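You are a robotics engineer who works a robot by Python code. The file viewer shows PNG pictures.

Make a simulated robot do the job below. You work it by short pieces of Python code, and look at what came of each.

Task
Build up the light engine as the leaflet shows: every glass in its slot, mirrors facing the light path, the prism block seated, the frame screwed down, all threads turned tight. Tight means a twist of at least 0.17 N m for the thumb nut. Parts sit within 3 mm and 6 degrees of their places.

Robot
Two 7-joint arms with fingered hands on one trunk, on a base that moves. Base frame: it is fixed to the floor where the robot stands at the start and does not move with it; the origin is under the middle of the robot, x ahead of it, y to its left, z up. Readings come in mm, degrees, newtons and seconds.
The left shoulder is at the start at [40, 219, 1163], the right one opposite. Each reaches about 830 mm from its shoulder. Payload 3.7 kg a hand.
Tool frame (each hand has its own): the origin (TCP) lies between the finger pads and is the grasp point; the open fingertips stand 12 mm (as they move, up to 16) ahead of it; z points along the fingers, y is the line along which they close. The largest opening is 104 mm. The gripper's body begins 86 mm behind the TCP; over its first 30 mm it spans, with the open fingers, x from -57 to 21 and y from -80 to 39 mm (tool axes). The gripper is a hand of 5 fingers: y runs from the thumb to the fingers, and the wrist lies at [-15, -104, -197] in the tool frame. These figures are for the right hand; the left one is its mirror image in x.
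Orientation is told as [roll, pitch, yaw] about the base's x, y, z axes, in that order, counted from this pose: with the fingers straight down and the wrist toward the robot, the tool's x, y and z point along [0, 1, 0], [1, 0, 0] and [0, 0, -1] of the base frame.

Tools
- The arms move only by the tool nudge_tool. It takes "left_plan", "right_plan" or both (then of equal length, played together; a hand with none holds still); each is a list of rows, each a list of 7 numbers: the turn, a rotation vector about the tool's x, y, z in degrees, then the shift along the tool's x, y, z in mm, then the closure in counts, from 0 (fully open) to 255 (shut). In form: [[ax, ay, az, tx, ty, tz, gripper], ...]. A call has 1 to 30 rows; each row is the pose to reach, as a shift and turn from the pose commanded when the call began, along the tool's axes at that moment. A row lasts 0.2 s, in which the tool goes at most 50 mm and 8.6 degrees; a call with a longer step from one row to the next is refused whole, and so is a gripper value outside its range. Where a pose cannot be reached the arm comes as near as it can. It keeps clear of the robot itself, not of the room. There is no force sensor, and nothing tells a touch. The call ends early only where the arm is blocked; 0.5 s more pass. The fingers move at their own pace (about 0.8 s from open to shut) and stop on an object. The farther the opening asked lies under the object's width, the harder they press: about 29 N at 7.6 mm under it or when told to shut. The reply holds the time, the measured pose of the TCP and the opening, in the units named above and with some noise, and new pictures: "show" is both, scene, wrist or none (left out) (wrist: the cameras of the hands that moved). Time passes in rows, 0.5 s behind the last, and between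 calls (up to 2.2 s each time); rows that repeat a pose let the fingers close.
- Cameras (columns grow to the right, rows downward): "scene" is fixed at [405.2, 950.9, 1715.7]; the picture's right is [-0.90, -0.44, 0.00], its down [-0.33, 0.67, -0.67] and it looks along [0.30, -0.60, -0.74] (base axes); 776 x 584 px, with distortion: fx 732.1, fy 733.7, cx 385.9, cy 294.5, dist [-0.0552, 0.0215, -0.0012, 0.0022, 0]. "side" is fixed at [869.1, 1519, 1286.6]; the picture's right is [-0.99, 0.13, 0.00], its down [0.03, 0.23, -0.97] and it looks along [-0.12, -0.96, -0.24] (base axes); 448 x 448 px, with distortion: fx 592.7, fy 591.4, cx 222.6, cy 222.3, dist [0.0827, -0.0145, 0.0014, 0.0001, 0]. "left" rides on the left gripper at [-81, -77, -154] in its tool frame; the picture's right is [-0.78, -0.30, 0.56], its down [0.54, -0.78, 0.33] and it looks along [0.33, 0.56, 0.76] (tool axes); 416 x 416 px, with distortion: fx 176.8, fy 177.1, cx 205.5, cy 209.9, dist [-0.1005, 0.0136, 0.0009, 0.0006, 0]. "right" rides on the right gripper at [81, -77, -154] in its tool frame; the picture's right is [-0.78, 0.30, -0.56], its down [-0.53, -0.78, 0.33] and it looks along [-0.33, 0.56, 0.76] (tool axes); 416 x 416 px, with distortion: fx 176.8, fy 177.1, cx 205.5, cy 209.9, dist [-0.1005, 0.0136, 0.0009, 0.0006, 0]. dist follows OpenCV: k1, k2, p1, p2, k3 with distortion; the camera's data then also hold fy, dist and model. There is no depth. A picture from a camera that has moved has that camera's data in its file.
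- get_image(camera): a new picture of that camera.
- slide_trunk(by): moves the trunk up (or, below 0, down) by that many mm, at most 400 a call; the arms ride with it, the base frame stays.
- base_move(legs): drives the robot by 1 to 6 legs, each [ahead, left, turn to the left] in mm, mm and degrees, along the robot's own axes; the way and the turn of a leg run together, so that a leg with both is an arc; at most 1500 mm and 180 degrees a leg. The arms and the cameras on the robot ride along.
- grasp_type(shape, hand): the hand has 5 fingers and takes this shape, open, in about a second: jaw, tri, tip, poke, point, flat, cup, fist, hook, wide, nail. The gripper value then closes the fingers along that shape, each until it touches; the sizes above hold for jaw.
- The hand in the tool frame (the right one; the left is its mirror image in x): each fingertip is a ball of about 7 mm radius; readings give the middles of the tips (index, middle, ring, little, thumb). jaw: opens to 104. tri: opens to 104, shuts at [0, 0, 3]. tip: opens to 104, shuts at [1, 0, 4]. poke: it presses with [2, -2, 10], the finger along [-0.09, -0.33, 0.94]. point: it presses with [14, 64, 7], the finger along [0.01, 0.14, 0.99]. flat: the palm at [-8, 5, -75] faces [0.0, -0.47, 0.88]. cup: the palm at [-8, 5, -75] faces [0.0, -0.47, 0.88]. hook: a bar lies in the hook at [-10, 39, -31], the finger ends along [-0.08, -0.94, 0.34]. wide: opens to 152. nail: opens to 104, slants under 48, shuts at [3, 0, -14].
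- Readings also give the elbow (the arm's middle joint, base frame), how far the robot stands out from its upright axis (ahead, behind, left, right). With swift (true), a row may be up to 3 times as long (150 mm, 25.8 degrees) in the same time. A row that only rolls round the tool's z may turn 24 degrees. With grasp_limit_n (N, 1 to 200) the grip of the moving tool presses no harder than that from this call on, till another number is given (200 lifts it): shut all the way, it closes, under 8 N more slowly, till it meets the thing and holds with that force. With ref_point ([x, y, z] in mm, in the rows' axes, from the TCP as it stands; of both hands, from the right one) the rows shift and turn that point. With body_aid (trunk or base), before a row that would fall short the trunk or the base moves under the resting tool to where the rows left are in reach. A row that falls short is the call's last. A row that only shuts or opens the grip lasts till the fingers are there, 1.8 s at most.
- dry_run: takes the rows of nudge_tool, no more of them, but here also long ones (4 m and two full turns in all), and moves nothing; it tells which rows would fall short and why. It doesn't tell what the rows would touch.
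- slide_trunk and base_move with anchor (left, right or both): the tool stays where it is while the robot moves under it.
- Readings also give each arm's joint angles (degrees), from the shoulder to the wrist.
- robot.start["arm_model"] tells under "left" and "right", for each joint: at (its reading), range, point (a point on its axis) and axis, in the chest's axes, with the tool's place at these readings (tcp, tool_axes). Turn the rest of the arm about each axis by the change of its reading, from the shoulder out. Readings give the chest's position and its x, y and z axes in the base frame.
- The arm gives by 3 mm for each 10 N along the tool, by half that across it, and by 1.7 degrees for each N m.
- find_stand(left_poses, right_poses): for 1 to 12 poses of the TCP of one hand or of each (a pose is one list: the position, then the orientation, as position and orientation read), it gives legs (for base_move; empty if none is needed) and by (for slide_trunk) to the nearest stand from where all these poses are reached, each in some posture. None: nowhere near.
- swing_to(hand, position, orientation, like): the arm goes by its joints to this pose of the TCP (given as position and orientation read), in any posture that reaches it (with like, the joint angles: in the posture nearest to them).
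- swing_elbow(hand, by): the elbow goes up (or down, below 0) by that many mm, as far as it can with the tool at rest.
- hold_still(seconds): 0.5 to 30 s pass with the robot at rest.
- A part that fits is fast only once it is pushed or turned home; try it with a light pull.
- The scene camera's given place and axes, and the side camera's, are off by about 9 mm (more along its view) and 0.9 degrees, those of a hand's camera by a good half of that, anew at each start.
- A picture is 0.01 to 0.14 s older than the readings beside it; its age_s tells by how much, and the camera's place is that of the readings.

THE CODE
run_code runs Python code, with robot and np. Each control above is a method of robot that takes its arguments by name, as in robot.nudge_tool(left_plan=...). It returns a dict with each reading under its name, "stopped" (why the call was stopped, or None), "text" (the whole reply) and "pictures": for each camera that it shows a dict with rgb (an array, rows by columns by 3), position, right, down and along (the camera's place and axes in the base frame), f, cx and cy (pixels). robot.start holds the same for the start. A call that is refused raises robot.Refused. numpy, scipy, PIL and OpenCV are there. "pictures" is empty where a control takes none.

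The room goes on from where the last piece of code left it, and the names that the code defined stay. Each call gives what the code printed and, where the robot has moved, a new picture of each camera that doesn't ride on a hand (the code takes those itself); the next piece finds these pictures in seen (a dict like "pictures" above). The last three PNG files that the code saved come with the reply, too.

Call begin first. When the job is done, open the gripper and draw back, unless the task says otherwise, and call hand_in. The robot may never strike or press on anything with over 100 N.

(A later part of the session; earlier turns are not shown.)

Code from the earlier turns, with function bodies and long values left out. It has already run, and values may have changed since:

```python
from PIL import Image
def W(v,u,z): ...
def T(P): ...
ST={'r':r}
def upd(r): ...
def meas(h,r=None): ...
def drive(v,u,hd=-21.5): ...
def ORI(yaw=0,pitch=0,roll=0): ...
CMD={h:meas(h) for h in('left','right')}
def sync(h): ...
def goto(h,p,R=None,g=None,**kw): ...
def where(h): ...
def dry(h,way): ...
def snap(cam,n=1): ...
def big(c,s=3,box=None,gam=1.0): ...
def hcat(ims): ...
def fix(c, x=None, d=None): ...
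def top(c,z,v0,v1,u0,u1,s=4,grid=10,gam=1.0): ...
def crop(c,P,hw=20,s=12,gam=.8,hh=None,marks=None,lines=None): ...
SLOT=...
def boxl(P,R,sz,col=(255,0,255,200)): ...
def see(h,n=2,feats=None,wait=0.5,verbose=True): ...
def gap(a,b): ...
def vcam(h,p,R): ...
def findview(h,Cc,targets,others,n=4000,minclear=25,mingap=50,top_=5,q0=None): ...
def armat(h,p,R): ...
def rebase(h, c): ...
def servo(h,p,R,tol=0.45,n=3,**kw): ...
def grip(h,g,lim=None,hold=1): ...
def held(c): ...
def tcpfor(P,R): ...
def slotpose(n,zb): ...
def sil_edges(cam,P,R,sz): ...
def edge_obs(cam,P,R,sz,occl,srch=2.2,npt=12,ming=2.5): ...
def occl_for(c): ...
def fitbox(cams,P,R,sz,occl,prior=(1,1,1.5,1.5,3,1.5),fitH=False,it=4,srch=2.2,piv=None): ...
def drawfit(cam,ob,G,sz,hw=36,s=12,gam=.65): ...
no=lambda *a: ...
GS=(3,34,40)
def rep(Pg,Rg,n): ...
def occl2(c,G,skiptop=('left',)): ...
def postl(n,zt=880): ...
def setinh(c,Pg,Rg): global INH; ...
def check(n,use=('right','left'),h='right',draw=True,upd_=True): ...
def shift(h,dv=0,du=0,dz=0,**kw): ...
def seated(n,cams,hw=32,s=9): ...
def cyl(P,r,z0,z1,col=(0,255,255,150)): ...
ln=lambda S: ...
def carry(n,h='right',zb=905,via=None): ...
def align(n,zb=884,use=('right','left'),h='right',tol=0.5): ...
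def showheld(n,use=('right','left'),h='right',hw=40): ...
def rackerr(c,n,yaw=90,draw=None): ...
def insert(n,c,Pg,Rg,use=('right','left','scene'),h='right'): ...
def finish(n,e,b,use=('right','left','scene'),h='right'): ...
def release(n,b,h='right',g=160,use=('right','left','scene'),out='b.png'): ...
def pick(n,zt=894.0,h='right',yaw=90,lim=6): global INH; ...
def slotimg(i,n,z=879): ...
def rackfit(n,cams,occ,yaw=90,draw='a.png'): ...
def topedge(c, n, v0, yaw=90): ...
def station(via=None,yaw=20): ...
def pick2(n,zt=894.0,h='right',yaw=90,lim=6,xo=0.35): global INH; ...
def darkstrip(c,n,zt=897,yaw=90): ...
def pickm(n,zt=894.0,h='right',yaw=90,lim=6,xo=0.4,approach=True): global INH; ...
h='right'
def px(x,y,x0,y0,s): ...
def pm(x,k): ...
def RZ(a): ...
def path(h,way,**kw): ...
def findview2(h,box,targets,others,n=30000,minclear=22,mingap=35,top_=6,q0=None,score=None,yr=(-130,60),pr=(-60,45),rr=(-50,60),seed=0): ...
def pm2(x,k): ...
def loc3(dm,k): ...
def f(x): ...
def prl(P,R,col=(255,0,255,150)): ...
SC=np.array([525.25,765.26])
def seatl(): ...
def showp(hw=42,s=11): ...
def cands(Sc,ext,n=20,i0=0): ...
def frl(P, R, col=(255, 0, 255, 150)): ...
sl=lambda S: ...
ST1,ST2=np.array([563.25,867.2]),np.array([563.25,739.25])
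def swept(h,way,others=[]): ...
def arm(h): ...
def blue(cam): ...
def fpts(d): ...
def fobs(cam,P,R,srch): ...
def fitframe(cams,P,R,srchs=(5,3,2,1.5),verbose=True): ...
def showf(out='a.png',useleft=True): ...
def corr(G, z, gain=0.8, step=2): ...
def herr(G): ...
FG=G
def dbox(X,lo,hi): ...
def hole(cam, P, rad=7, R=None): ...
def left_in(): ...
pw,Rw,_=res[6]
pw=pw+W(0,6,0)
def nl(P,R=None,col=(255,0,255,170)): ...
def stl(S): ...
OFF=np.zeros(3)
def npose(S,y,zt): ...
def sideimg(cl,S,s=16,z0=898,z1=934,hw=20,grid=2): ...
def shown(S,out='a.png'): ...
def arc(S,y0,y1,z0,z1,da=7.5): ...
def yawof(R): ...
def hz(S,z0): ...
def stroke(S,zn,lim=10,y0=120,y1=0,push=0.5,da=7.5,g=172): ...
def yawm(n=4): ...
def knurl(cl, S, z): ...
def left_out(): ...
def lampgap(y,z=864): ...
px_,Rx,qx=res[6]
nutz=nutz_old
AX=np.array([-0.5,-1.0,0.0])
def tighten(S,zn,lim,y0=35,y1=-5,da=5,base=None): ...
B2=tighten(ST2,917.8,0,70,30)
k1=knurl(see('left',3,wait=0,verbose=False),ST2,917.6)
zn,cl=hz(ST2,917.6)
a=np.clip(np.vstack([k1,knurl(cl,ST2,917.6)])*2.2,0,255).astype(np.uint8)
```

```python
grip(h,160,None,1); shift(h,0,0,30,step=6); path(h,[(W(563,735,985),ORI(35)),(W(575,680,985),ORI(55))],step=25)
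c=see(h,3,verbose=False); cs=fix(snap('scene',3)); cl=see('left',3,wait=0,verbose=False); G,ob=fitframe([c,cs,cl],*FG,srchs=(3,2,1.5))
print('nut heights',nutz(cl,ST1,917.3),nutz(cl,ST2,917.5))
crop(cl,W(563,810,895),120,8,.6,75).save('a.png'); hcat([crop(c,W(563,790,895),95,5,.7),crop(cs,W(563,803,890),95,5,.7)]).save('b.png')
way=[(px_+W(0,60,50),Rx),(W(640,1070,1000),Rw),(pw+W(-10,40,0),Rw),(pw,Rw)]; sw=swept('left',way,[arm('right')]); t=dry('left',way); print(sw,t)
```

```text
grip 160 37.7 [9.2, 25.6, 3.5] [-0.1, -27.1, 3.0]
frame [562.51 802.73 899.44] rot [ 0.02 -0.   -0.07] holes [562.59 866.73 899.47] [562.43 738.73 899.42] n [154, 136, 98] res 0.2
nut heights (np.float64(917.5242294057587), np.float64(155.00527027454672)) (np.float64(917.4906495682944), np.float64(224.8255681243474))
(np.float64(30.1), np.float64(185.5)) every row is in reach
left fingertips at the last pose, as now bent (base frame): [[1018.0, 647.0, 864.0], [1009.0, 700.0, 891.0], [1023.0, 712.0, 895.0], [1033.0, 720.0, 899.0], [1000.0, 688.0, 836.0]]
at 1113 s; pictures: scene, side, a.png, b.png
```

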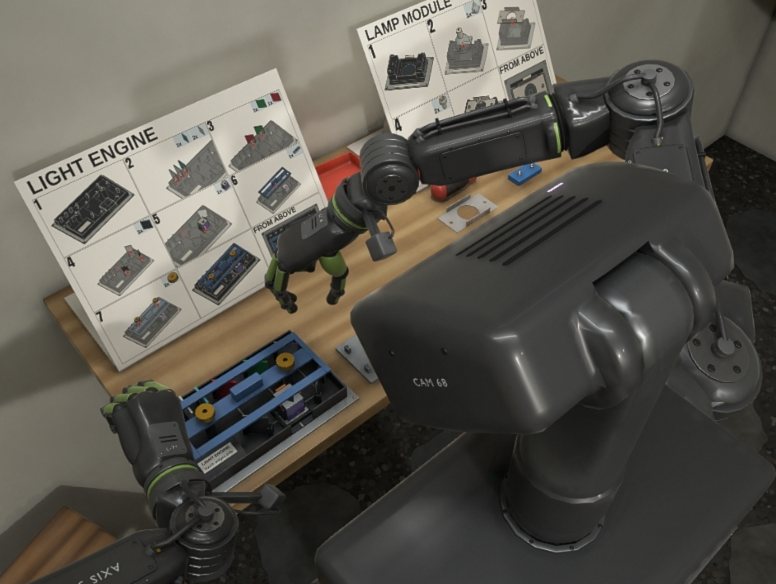

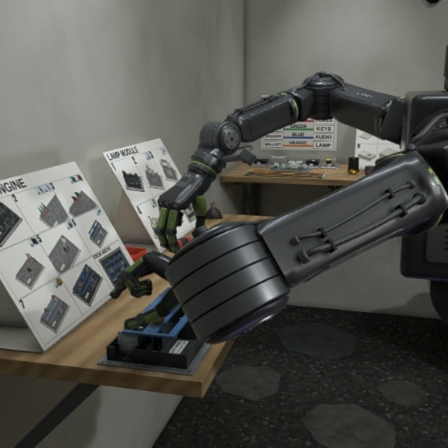

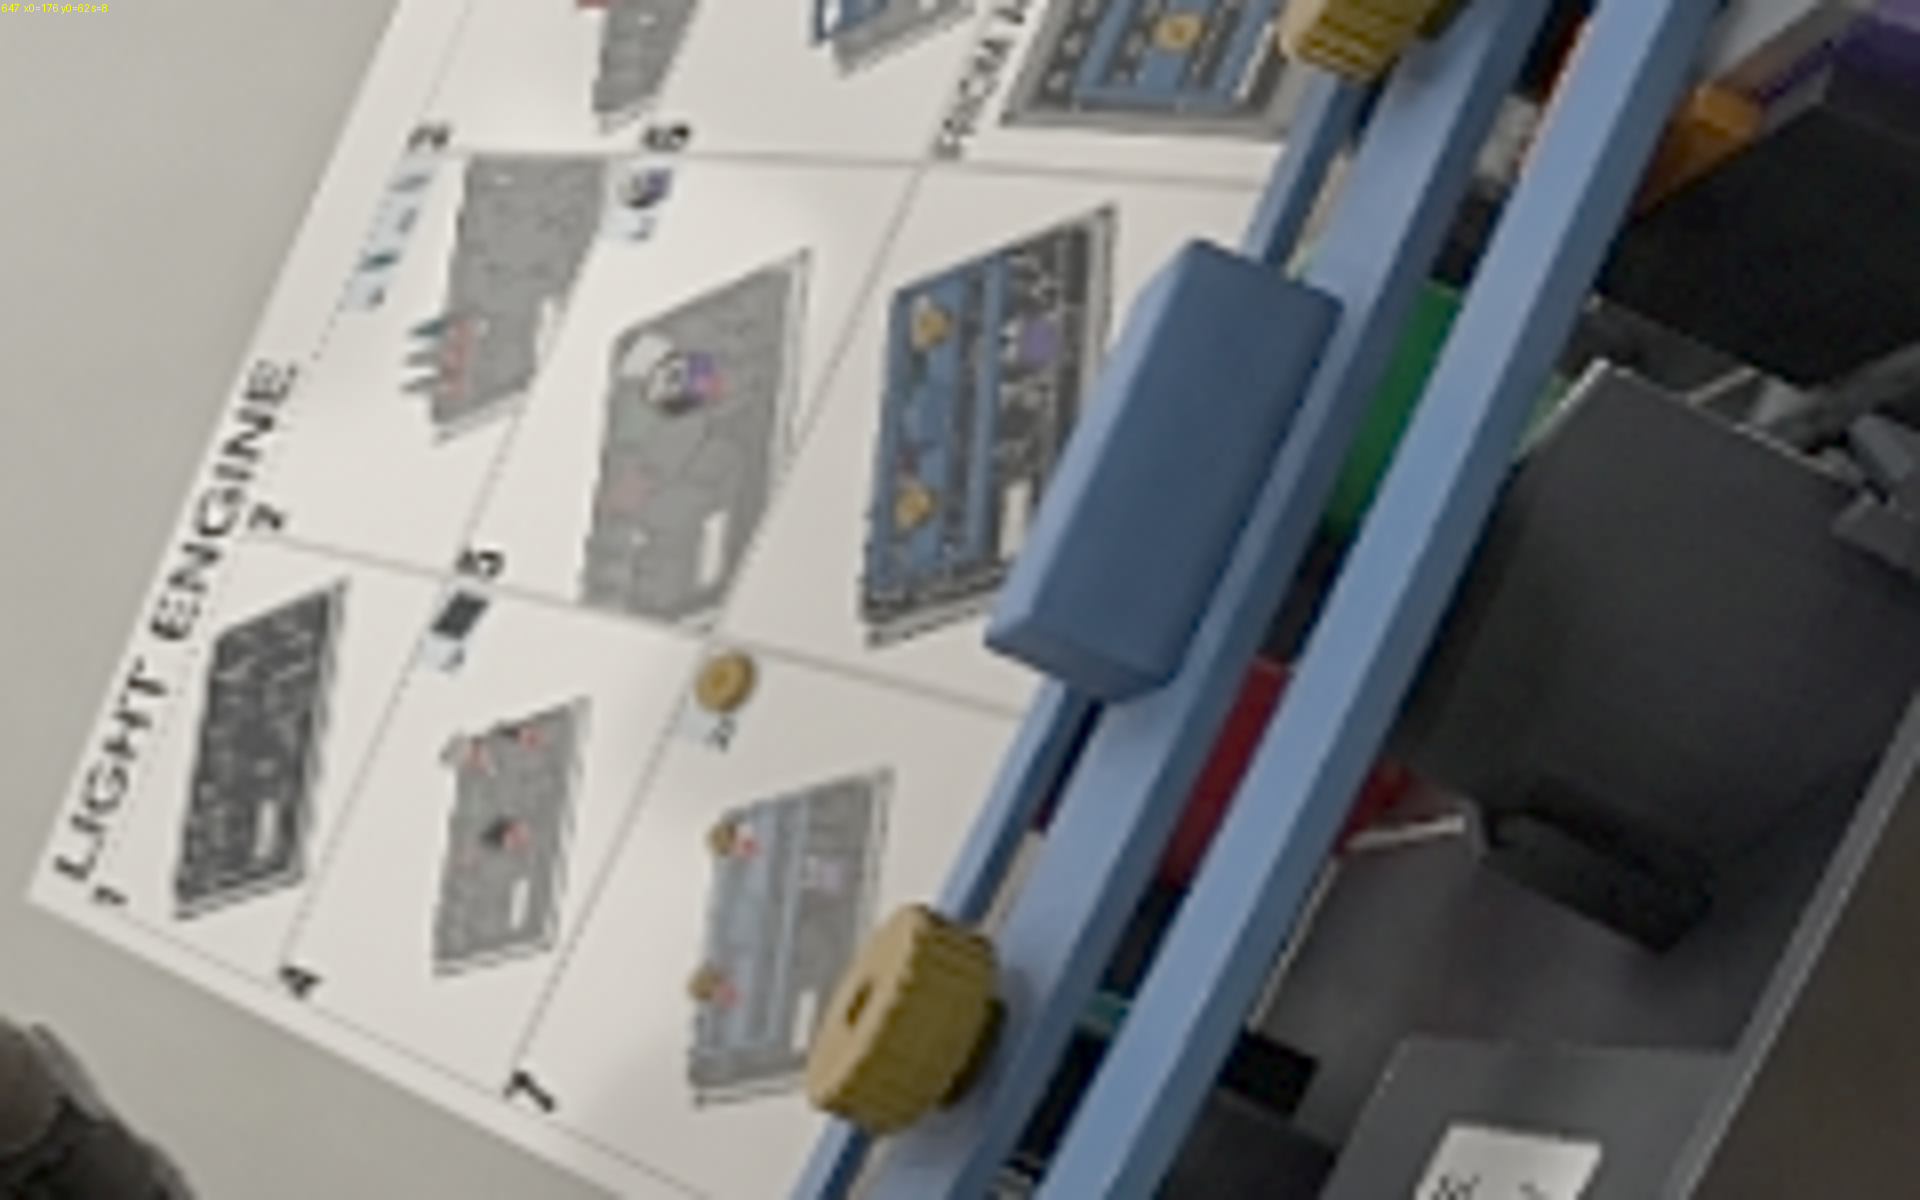

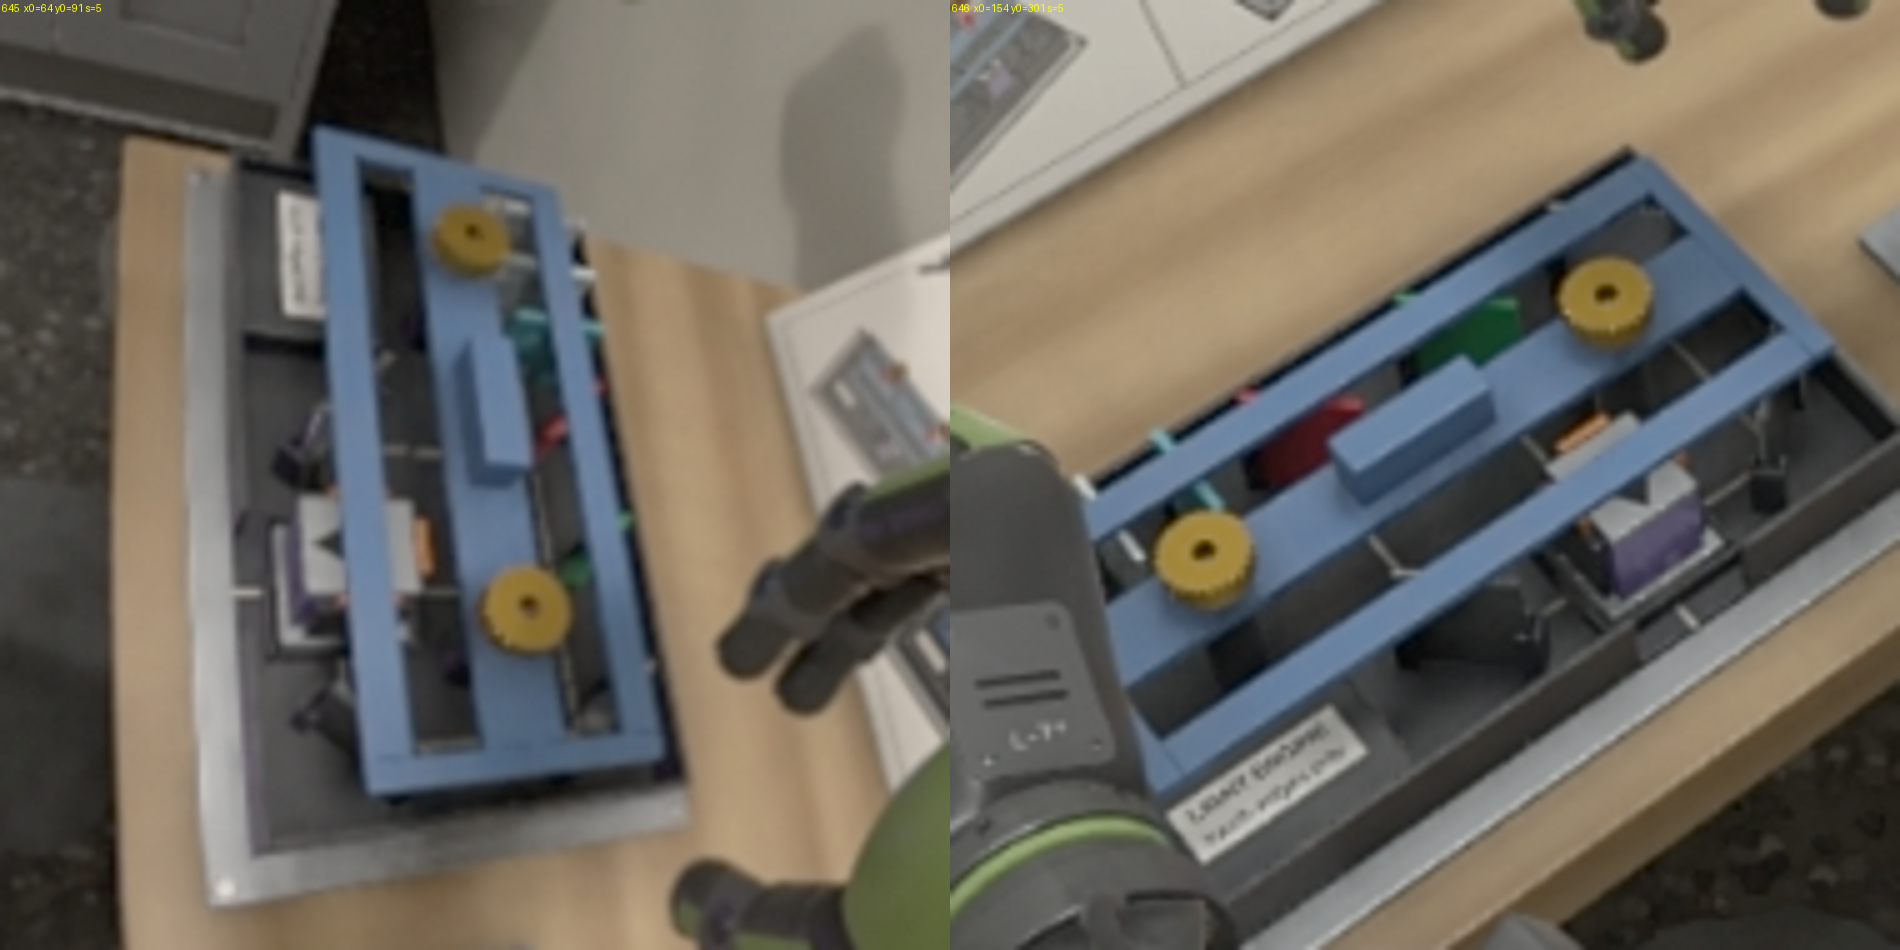

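```python
assert min(sw)>15
path('left',way,step=25,astep=6); where('left')
ERR={120:(-1.42,-1.43),90:(-0.64,-1.65),60:(0.16,-1.96),30:(0.57,-1.98),0:(0.5,-3.0),-30:(0.3,-3.6)}; OFF[:]=[0,0.7,-2]
way=[(W(563,860,975),ORI(35))]; sw=swept(h,way,[arm('left')]); print(sw); assert min(sw)>15
path(h,way,step=25); goto(h,*npose(ST1,35,940),step=10); c=see(h,2,verbose=False); e=T(c['true'][0]+c['true'][1]@AX)-np.r_[ST1,940]; print(e); OFF[:]-=e
goto(h,*npose(ST1,35,917.5),step=4); grip(h,172,None,1)
B3=tighten(ST1,917.5,0,35,5); print(B3.round(2))
T6=tighten(ST1,917.5,20,35,5,base=B3)
print('loaded',*yawm(2)); k1=knurl(see('left',3,wait=0,verbose=False),ST1,917.2); grip(h,172,None,1); print('free  ',*yawm(2)); zn,cl=hz(ST1,917.3); print(zn)
a=np.clip(np.vstack([k1,knurl(cl,ST1,917.2)])*2.2,0,255).astype(np.uint8); Image.fromarray(a).resize((a.shape[1]*4,a.shape[0]*4),Image.BICUBIC).save('c.png')
```

```text
left T [ 678.46 1001.42  852.4 ] ori [ -6.4  -31.5  -43.95] open 35.7 err [ 0.39 -1.49 -1.26] [-0.03 -0.05  0.08] q [69.5, 50.0, -103.9, 73.7, 17.7, 22.4, 62.6] elb [ 334. 1259. 1124.]
(np.float64(46.0), np.float64(126.9))
[-0.7   2.19  1.94]
grip 172 33.7 [9.0, 23.1, 4.3] [0.1, -24.1, 2.6]
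centre error [ 0.31 -1.24 -1.02]
[[35.    0.15  0.15 -0.19  0.5   0.67]
 [30.   -0.05 -0.07  0.25  0.78  0.55]
 [25.    0.15  0.13  0.23  1.16  0.46]
 [20.    0.15  0.06  0.52  1.35  0.04]
 [15.   -0.05 -0.11  0.02  0.94  0.02]
 [10.    0.45  0.31  0.28  1.21 -0.38]
 [ 5.    0.05  0.08 -0.06  1.49 -0.  ]]
centre error [0.2  0.36 0.36]
grip 255 16.9 [7.9, 14.1, 4.0] [0.5, -17.3, 2.4]
[35.    0.05  0.02  0.04  0.33  0.04] [8.8, 13.1, 4.0] [-9.2, 15.0, 3.4] [0.5, -17.3, 2.4]
[30.    0.35  0.3  -0.02  0.93 -0.2 ] [8.8, 13.1, 4.0] [-9.2, 15.0, 3.4] [-1.2, -16.6, 1.5]
[25.    0.15  0.21 -0.42  1.1   0.26] [8.8, 13.1, 4.0] [-9.2, 15.0, 3.4] [-1.8, -17.5, 2.0]
[20.    0.45  0.35 -0.36  1.66  0.27] [9.3, 11.5, 3.3] [-8.4, 15.0, 4.4] [-3.1, -16.3, 1.6]
[15.    0.55  0.51 -0.23  2.86  0.01] [8.4, 11.1, 3.4] [-8.1, 16.2, 3.9] [3.1, -16.3, 2.9]
[10.    0.45  0.4  -0.35  4.68  0.75] [7.9, 9.4, 2.8] [-9.6, 15.5, 3.9] [7.7, -12.2, 2.4]
twist N m [-0.03  0.13  0.08  0.16  0.25  0.19] [-0.04  0.13  0.02  0.19  0.25  0.19]
loaded [10.36 10.29] [10.35 10.35] [563.69 872.87 917.84]
grip 172 34.3 [8.3, 23.7, 4.1] [-0.3, -25.2, 3.1]
free   [10.04 10.03] [9.95 9.95] [564.29 868.4  918.16]
917.1550626371956
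at 1143 s; pictures: scene, side, b.png, c.png
```

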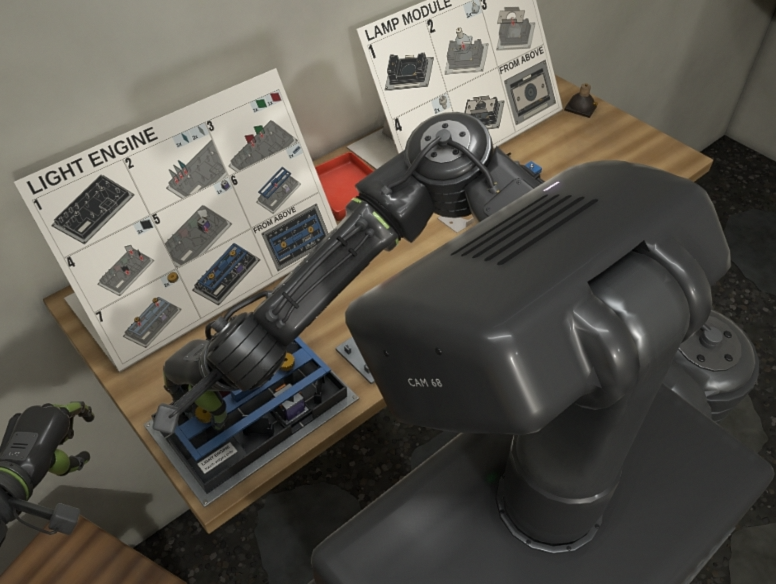

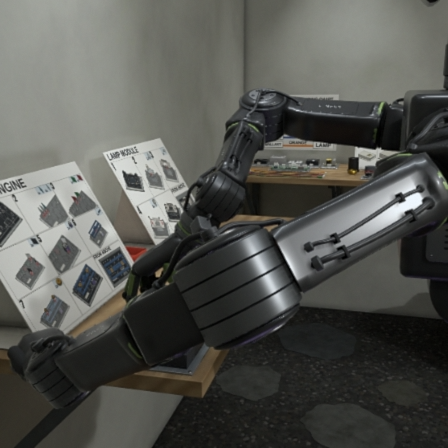

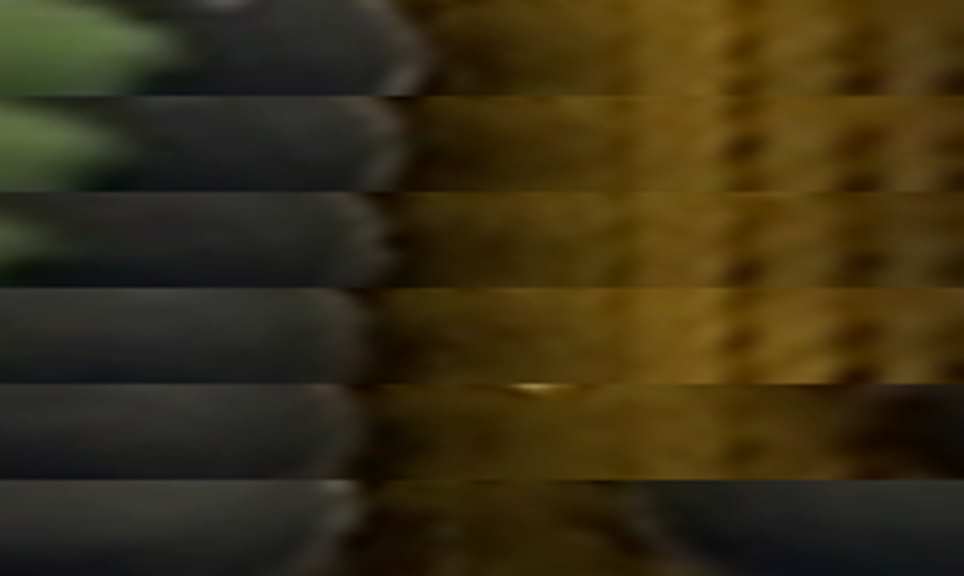

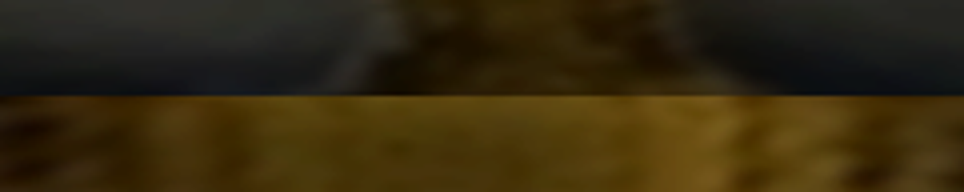

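```python
ERR={120:(-1.42,-1.43),90:(-0.64,-1.65),60:(0.16,-1.96),30:(0.57,-1.98),0:(0.6,-2.0),-30:(0.5,-2.2)}
AX=np.array([0.5,-1.0,0.0])
T7=tighten(ST1,917.4,20,45,5,base=B3)
print('loaded',*yawm(2)); k1=knurl(see('left',3,wait=0,verbose=False),ST1,917.2); grip(h,172,None,1); print('free  ',*yawm(2)); zn,cl=hz(ST1,917.3); print(zn)
a=np.clip(np.vstack([k1,knurl(cl,ST1,917.2)])*2.2,0,255).astype(np.uint8); Image.fromarray(a).resize((a.shape[1]*4,a.shape[0]*4),Image.BICUBIC).save('c.png')
```

```text
centre error [-0.53  0.33  0.71]
grip 255 17.6 [8.7, 14.9, 3.1] [1.4, -17.0, 3.3]
[45.    0.05  0.03  0.01  0.04 -1.35] [8.7, 14.9, 3.1] [-9.2, 14.3, 3.8] [1.4, -17.0, 3.3]
[40.    0.15  0.29 -0.32  0.32 -0.77] [9.6, 13.6, 3.8] [-6.8, 13.8, 4.9] [0.3, -16.7, 2.2]
[35.   -0.05 -0.03 -0.6   0.89 -0.7 ] [9.6, 13.6, 3.8] [-7.8, 14.6, 4.2] [-1.7, -17.5, 3.3]
[30.    0.45  0.39 -0.38  0.81 -1.19] [9.6, 13.6, 3.8] [-7.8, 14.6, 4.2] [-1.7, -17.5, 3.3]
[25.    0.55  0.57 -0.22  0.87 -0.68] [9.6, 13.6, 3.8] [-7.8, 14.6, 4.2] [-1.7, -17.5, 3.3]
[20.    0.75  0.72 -0.17  0.38 -0.18] [9.6, 13.6, 3.8] [-7.8, 14.6, 4.2] [-1.3, -16.3, 3.8]
[15.    0.85  0.75 -0.02  0.47 -0.5 ] [9.6, 13.6, 3.8] [-7.8, 14.6, 4.2] [-1.9, -17.0, 2.8]
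[10.    0.35  0.33  4.17  4.4  -0.62] [8.0, 9.3, 1.8] [-9.0, 11.0, 2.7] [13.1, 4.9, -3.6]
twist N m [-0.03  0.13 -0.06  0.19  0.29  0.38  0.4   0.15] [-0.04  0.02 -0.1   0.19  0.25  0.37  0.43  0.13]
loaded [10.22 10.14] [10.15 10.05] [569.18 870.85 918.14]
grip 172 35.0 [8.6, 24.3, 3.6] [-0.7, -25.9, 2.4]
free   [10.07 10.09] [10.15 10.15] [564.7  866.88 917.14]
917.0235103050695
at 1157 s; pictures: scene, side, b.png, c.png
```

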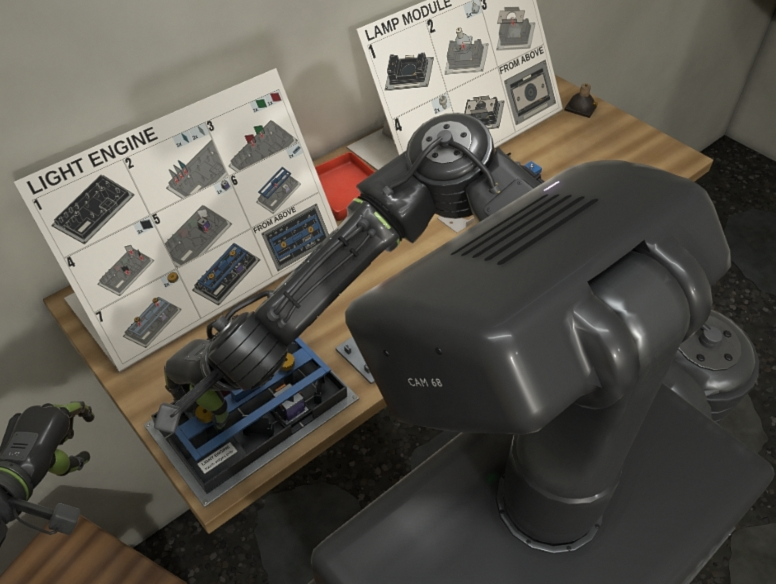

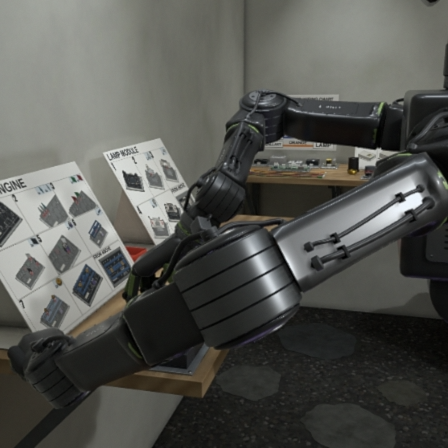

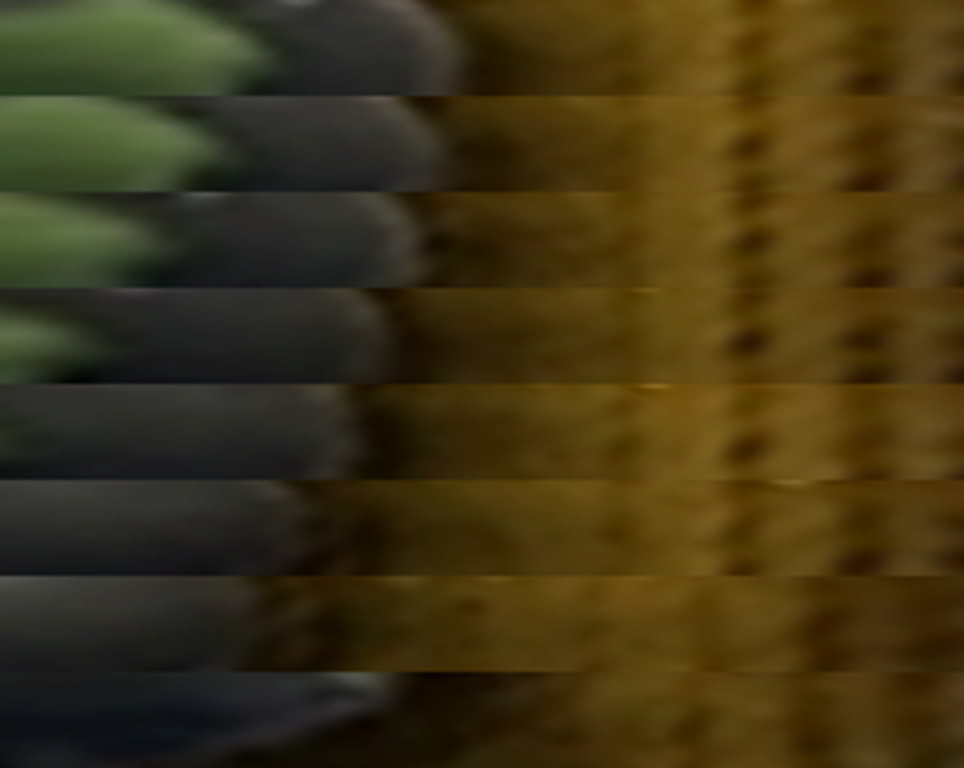

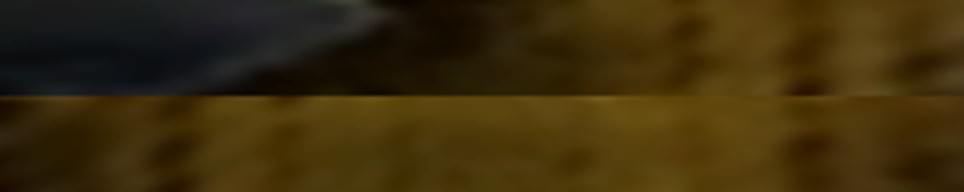

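```python
grip(h,160,None,1); shift(h,0,0,30,step=6); goto(h,W(563,860,980),ORI(20),step=20)
VIEWS=[]
for p_,y in[((600,800,975),0),((610,720,975),45),((640,740,975),100)]:
    way=[(W(*p_),ORI(y))]; sw=swept(h,way,[arm('left')]); assert min(sw)>15,sw
    path(h,way,step=25); VIEWS.append(see(h,4,verbose=False))
path(h,[(W(600,620,1000),ORI(50))],step=25)
cl=see('left',4,verbose=False); cs=fix(snap('scene',4))
G,ob=fitframe(VIEWS+[cs,cl],*FG,srchs=(3,2,1.5))
L=[l for n in SLOT if n!='st' for l in boxl(*slotpose(n,858.8),GS,(255,0,255,110))]+prl(W(*SC,858.8),RZ(180))
crop(cs,W(563,803,885),108,9,.65,92,lines=L).save('a.png')
hcat([top(VIEWS[0],898.8,490,640,680,930,3.9,0,.65),top(VIEWS[1],898.8,490,640,680,930,3.9,0,.65)]).save('b.png')
hcat([crop(cl,W(575,850,890),60,8,.6,lines=L),crop(VIEWS[2],W(563,770,885),80,6,.6,lines=L)]).save('c.png')
```

```text
grip 160 37.5 [8.4, 25.6, 4.8] [-1.4, -26.7, 3.6]
frame [562.65 803.24 898.85] rot [-0.33 -0.36 -0.11] holes [562.77 867.24 898.48] [562.52 739.24 899.21] n [135, 156, 162, 166, 131] res 0.21
at 1168 s; pictures: scene, side, a.png, b.png, c.png
```

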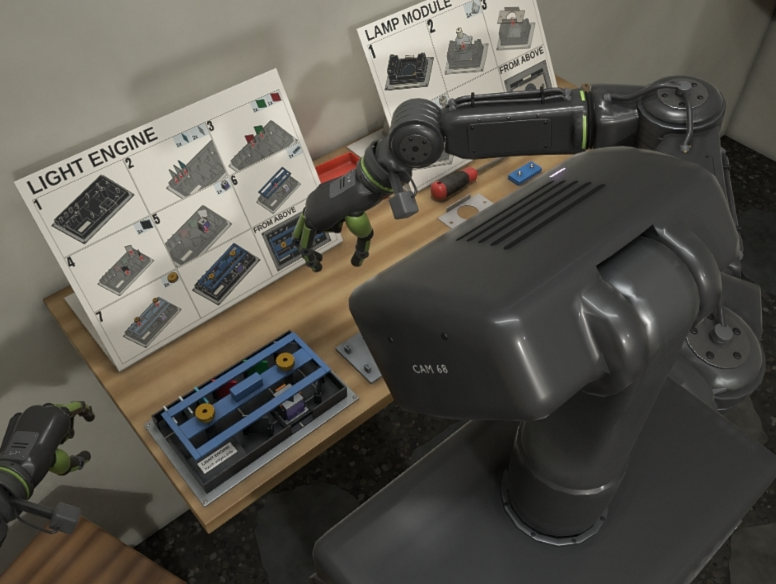

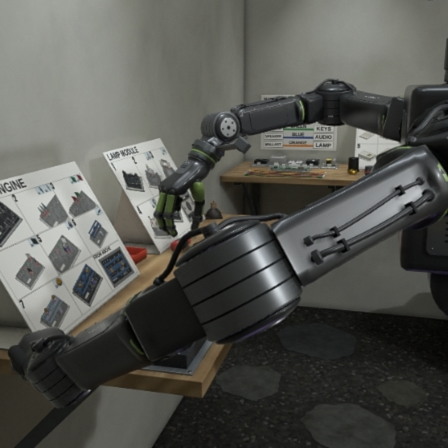

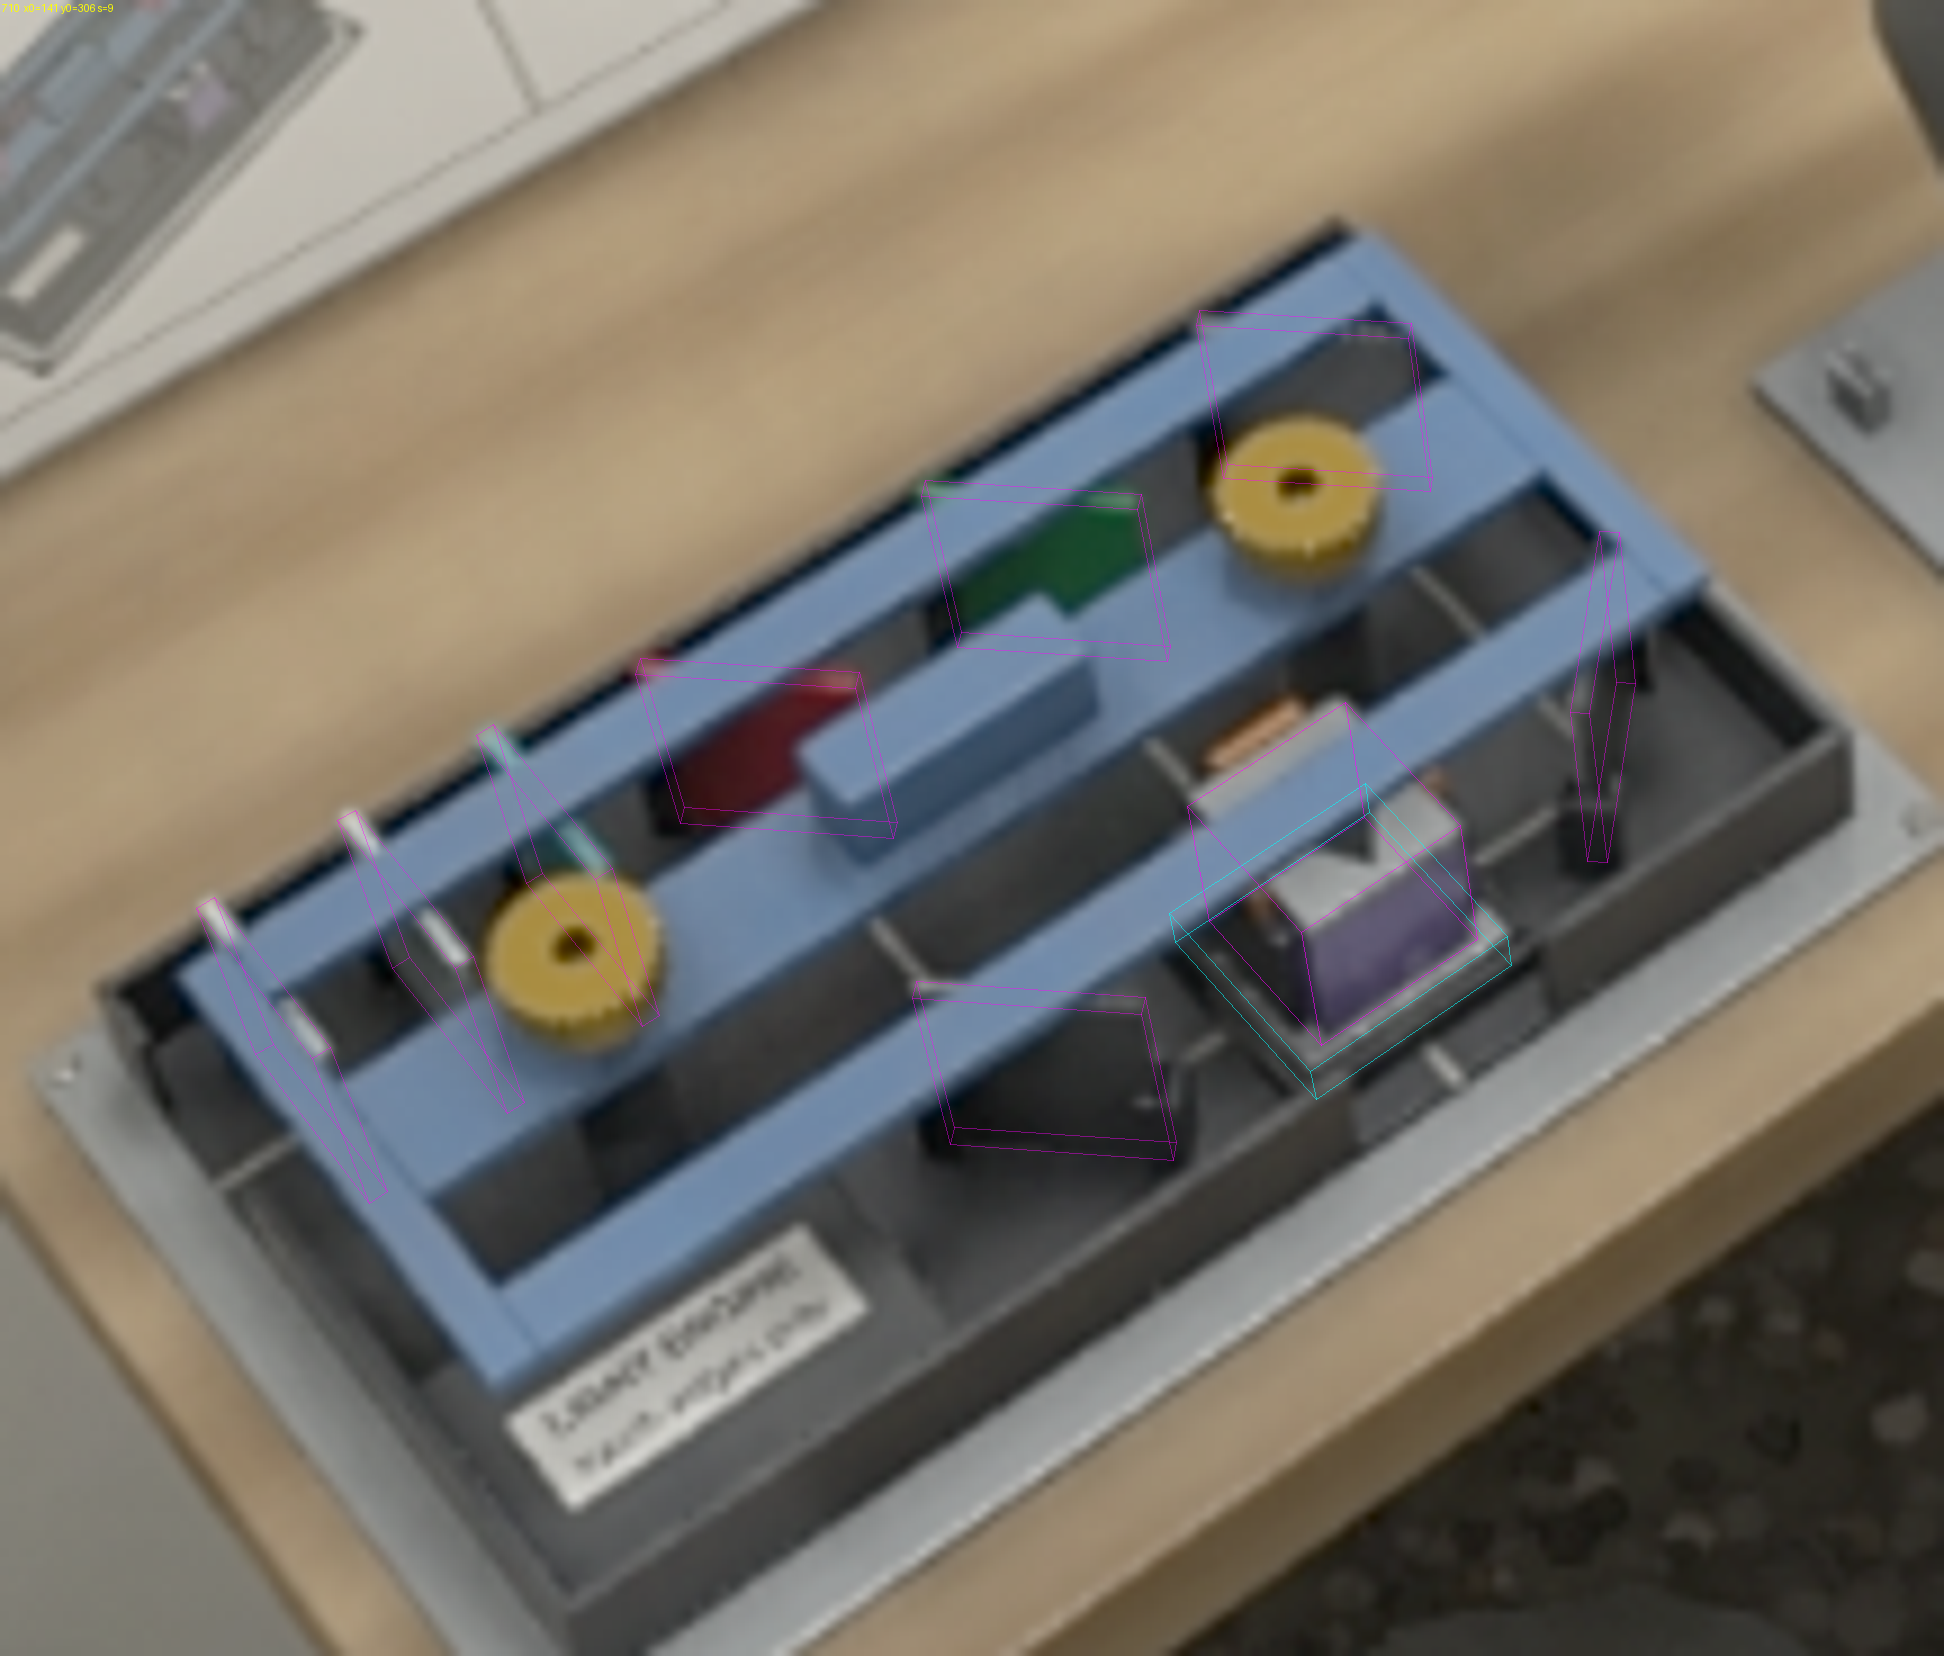

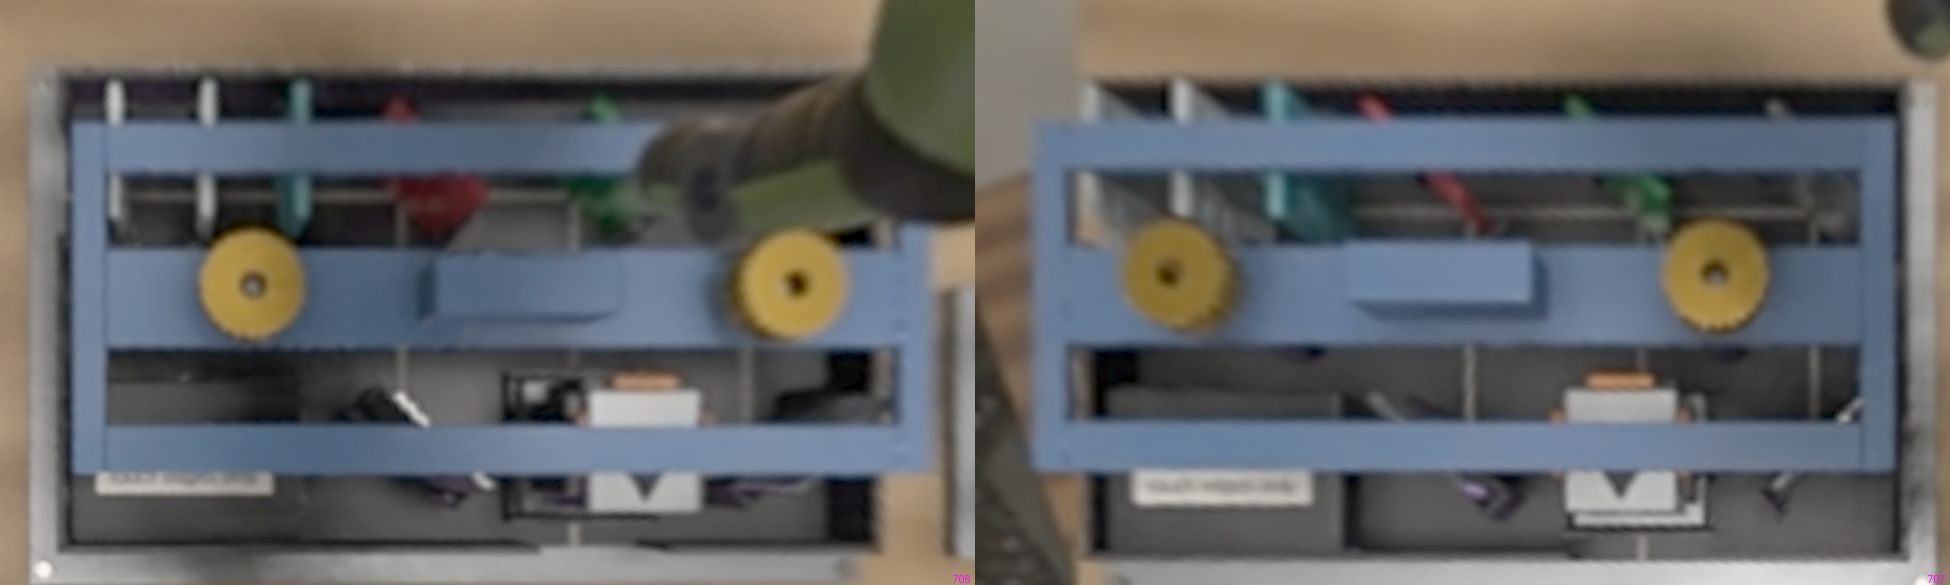

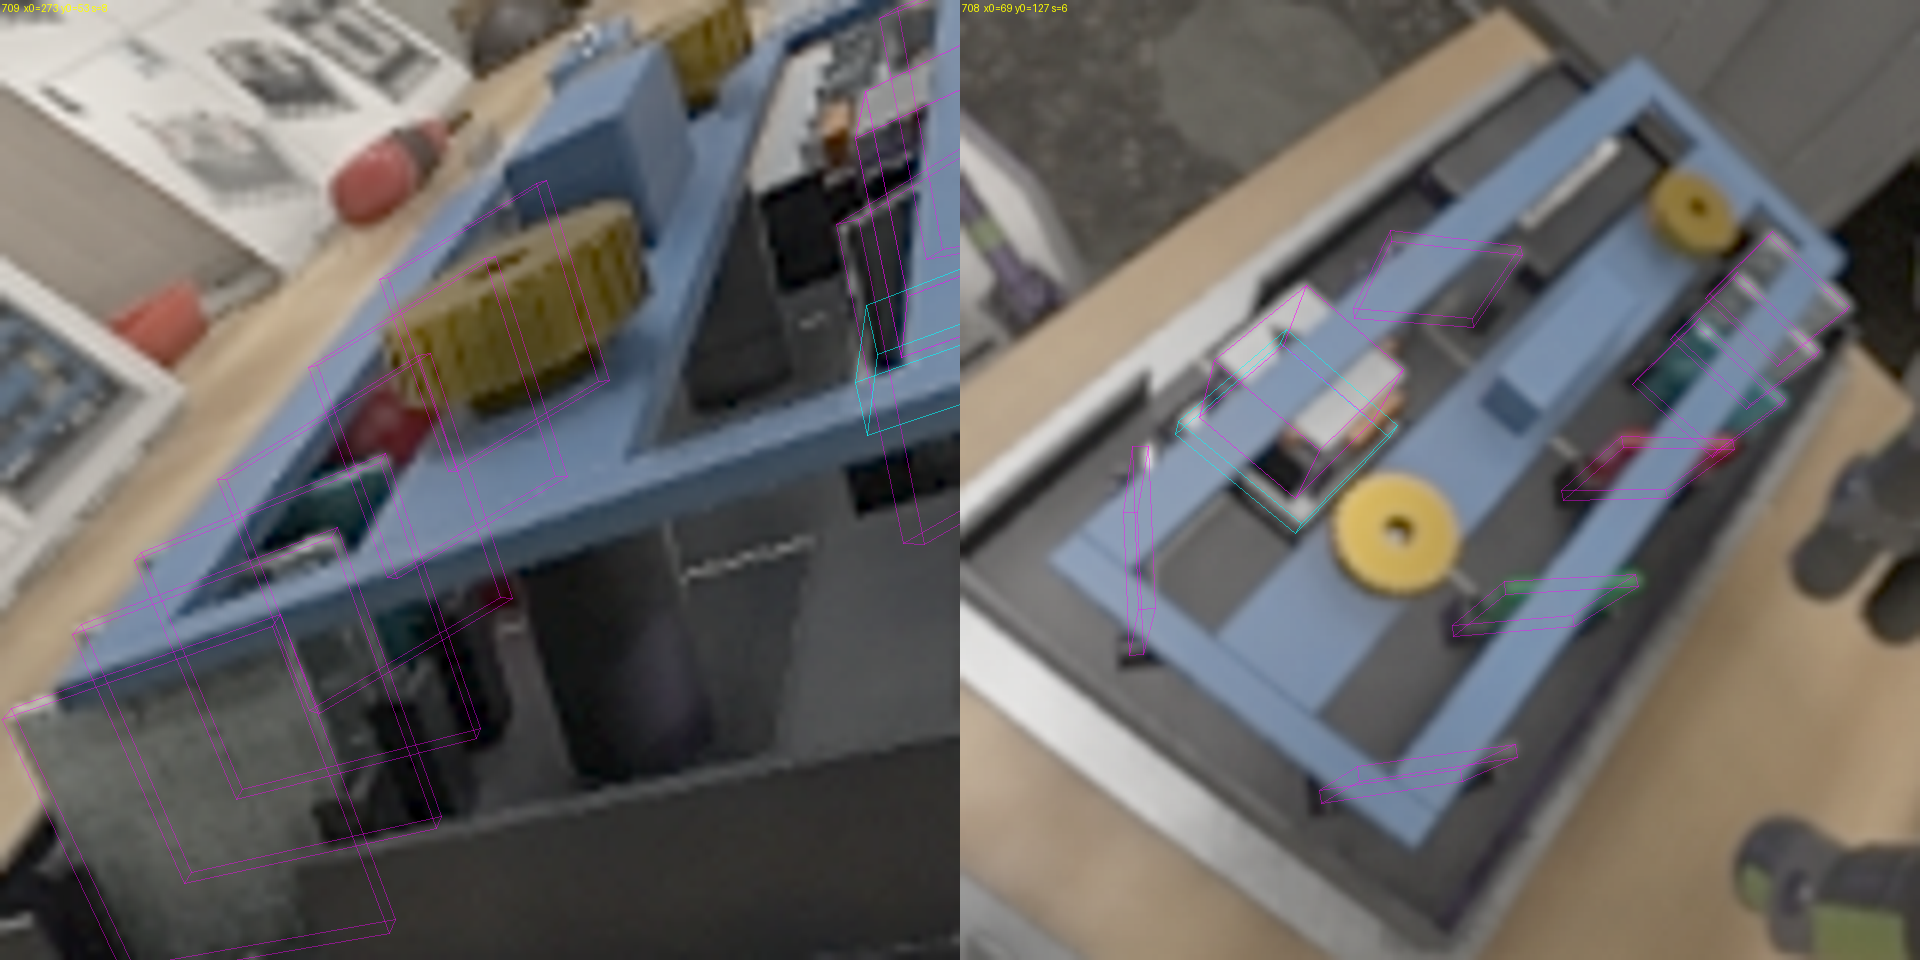

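```python
left_out()
path(h,[(W(530,560,1060),ORI(35))],step=25)
grip('left',0,None,1); grip('right',0,None,1)
drive(0,700,-22.35); sync('left'); sync('right'); where('left'); where('right')
upd(robot.hold_still(seconds=3))
cs=fix(snap('scene',4)); cd=fix(snap('side',4)); box=(0,0,776,560)
hcat([big(robot.start['pictures']['scene'],1.25,box),big(cs,1.25,box)]).save('a.png')
hcat([big(robot.start['pictures']['side'],3,(0,130,320,420)),big(cd,3,(0,130,320,420))]).save('b.png')
```

```text
(np.float64(40.8), np.float64(353.4)) left hand would fall short: ro
SHORT by 41 left
left T [ 537.71 1089.73 1028.7 ] ori [ -3.6   -7.8  -10.95] open 35.7 err [0. 0. 0.] [0. 0. 0.] q [27.4, 13.7, 18.3, 127.7, -149.1, 114.8, 173.3] elb [ 286. 1107.  945.]
grip 0 99.1 [-0.7, 58.6, 2.3] [0.2, -60.2, 2.1]
grip 0 96.2 [8.8, 57.4, 3.8] [-0.4, -59.1, 1.7]
robot at [  3.33 701.14   0.  ] -22.7
left T [ 452.28  983.79 1029.1 ] ori [ -3.7   -7.8  -11.15] open 99.1 err [0. 0. 0.] [0. 0. 0.] q [27.5, 13.8, 18.4, 127.4, -148.8, 114.8, 173.0] elb [ 203. 1000.  946.]
right T [ 442.89  451.75 1062.6 ] ori [ 0.1  -0.1  35.45] open 96.2 err [0. 0. 0.] [0. 0. 0.] q [112.3, 72.8, -105.1, 119.7, 91.1, -55.8, 12.6] elb [ 146.  185. 1244.]
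at 1193 s; pictures: scene, side, a.png, b.png
```

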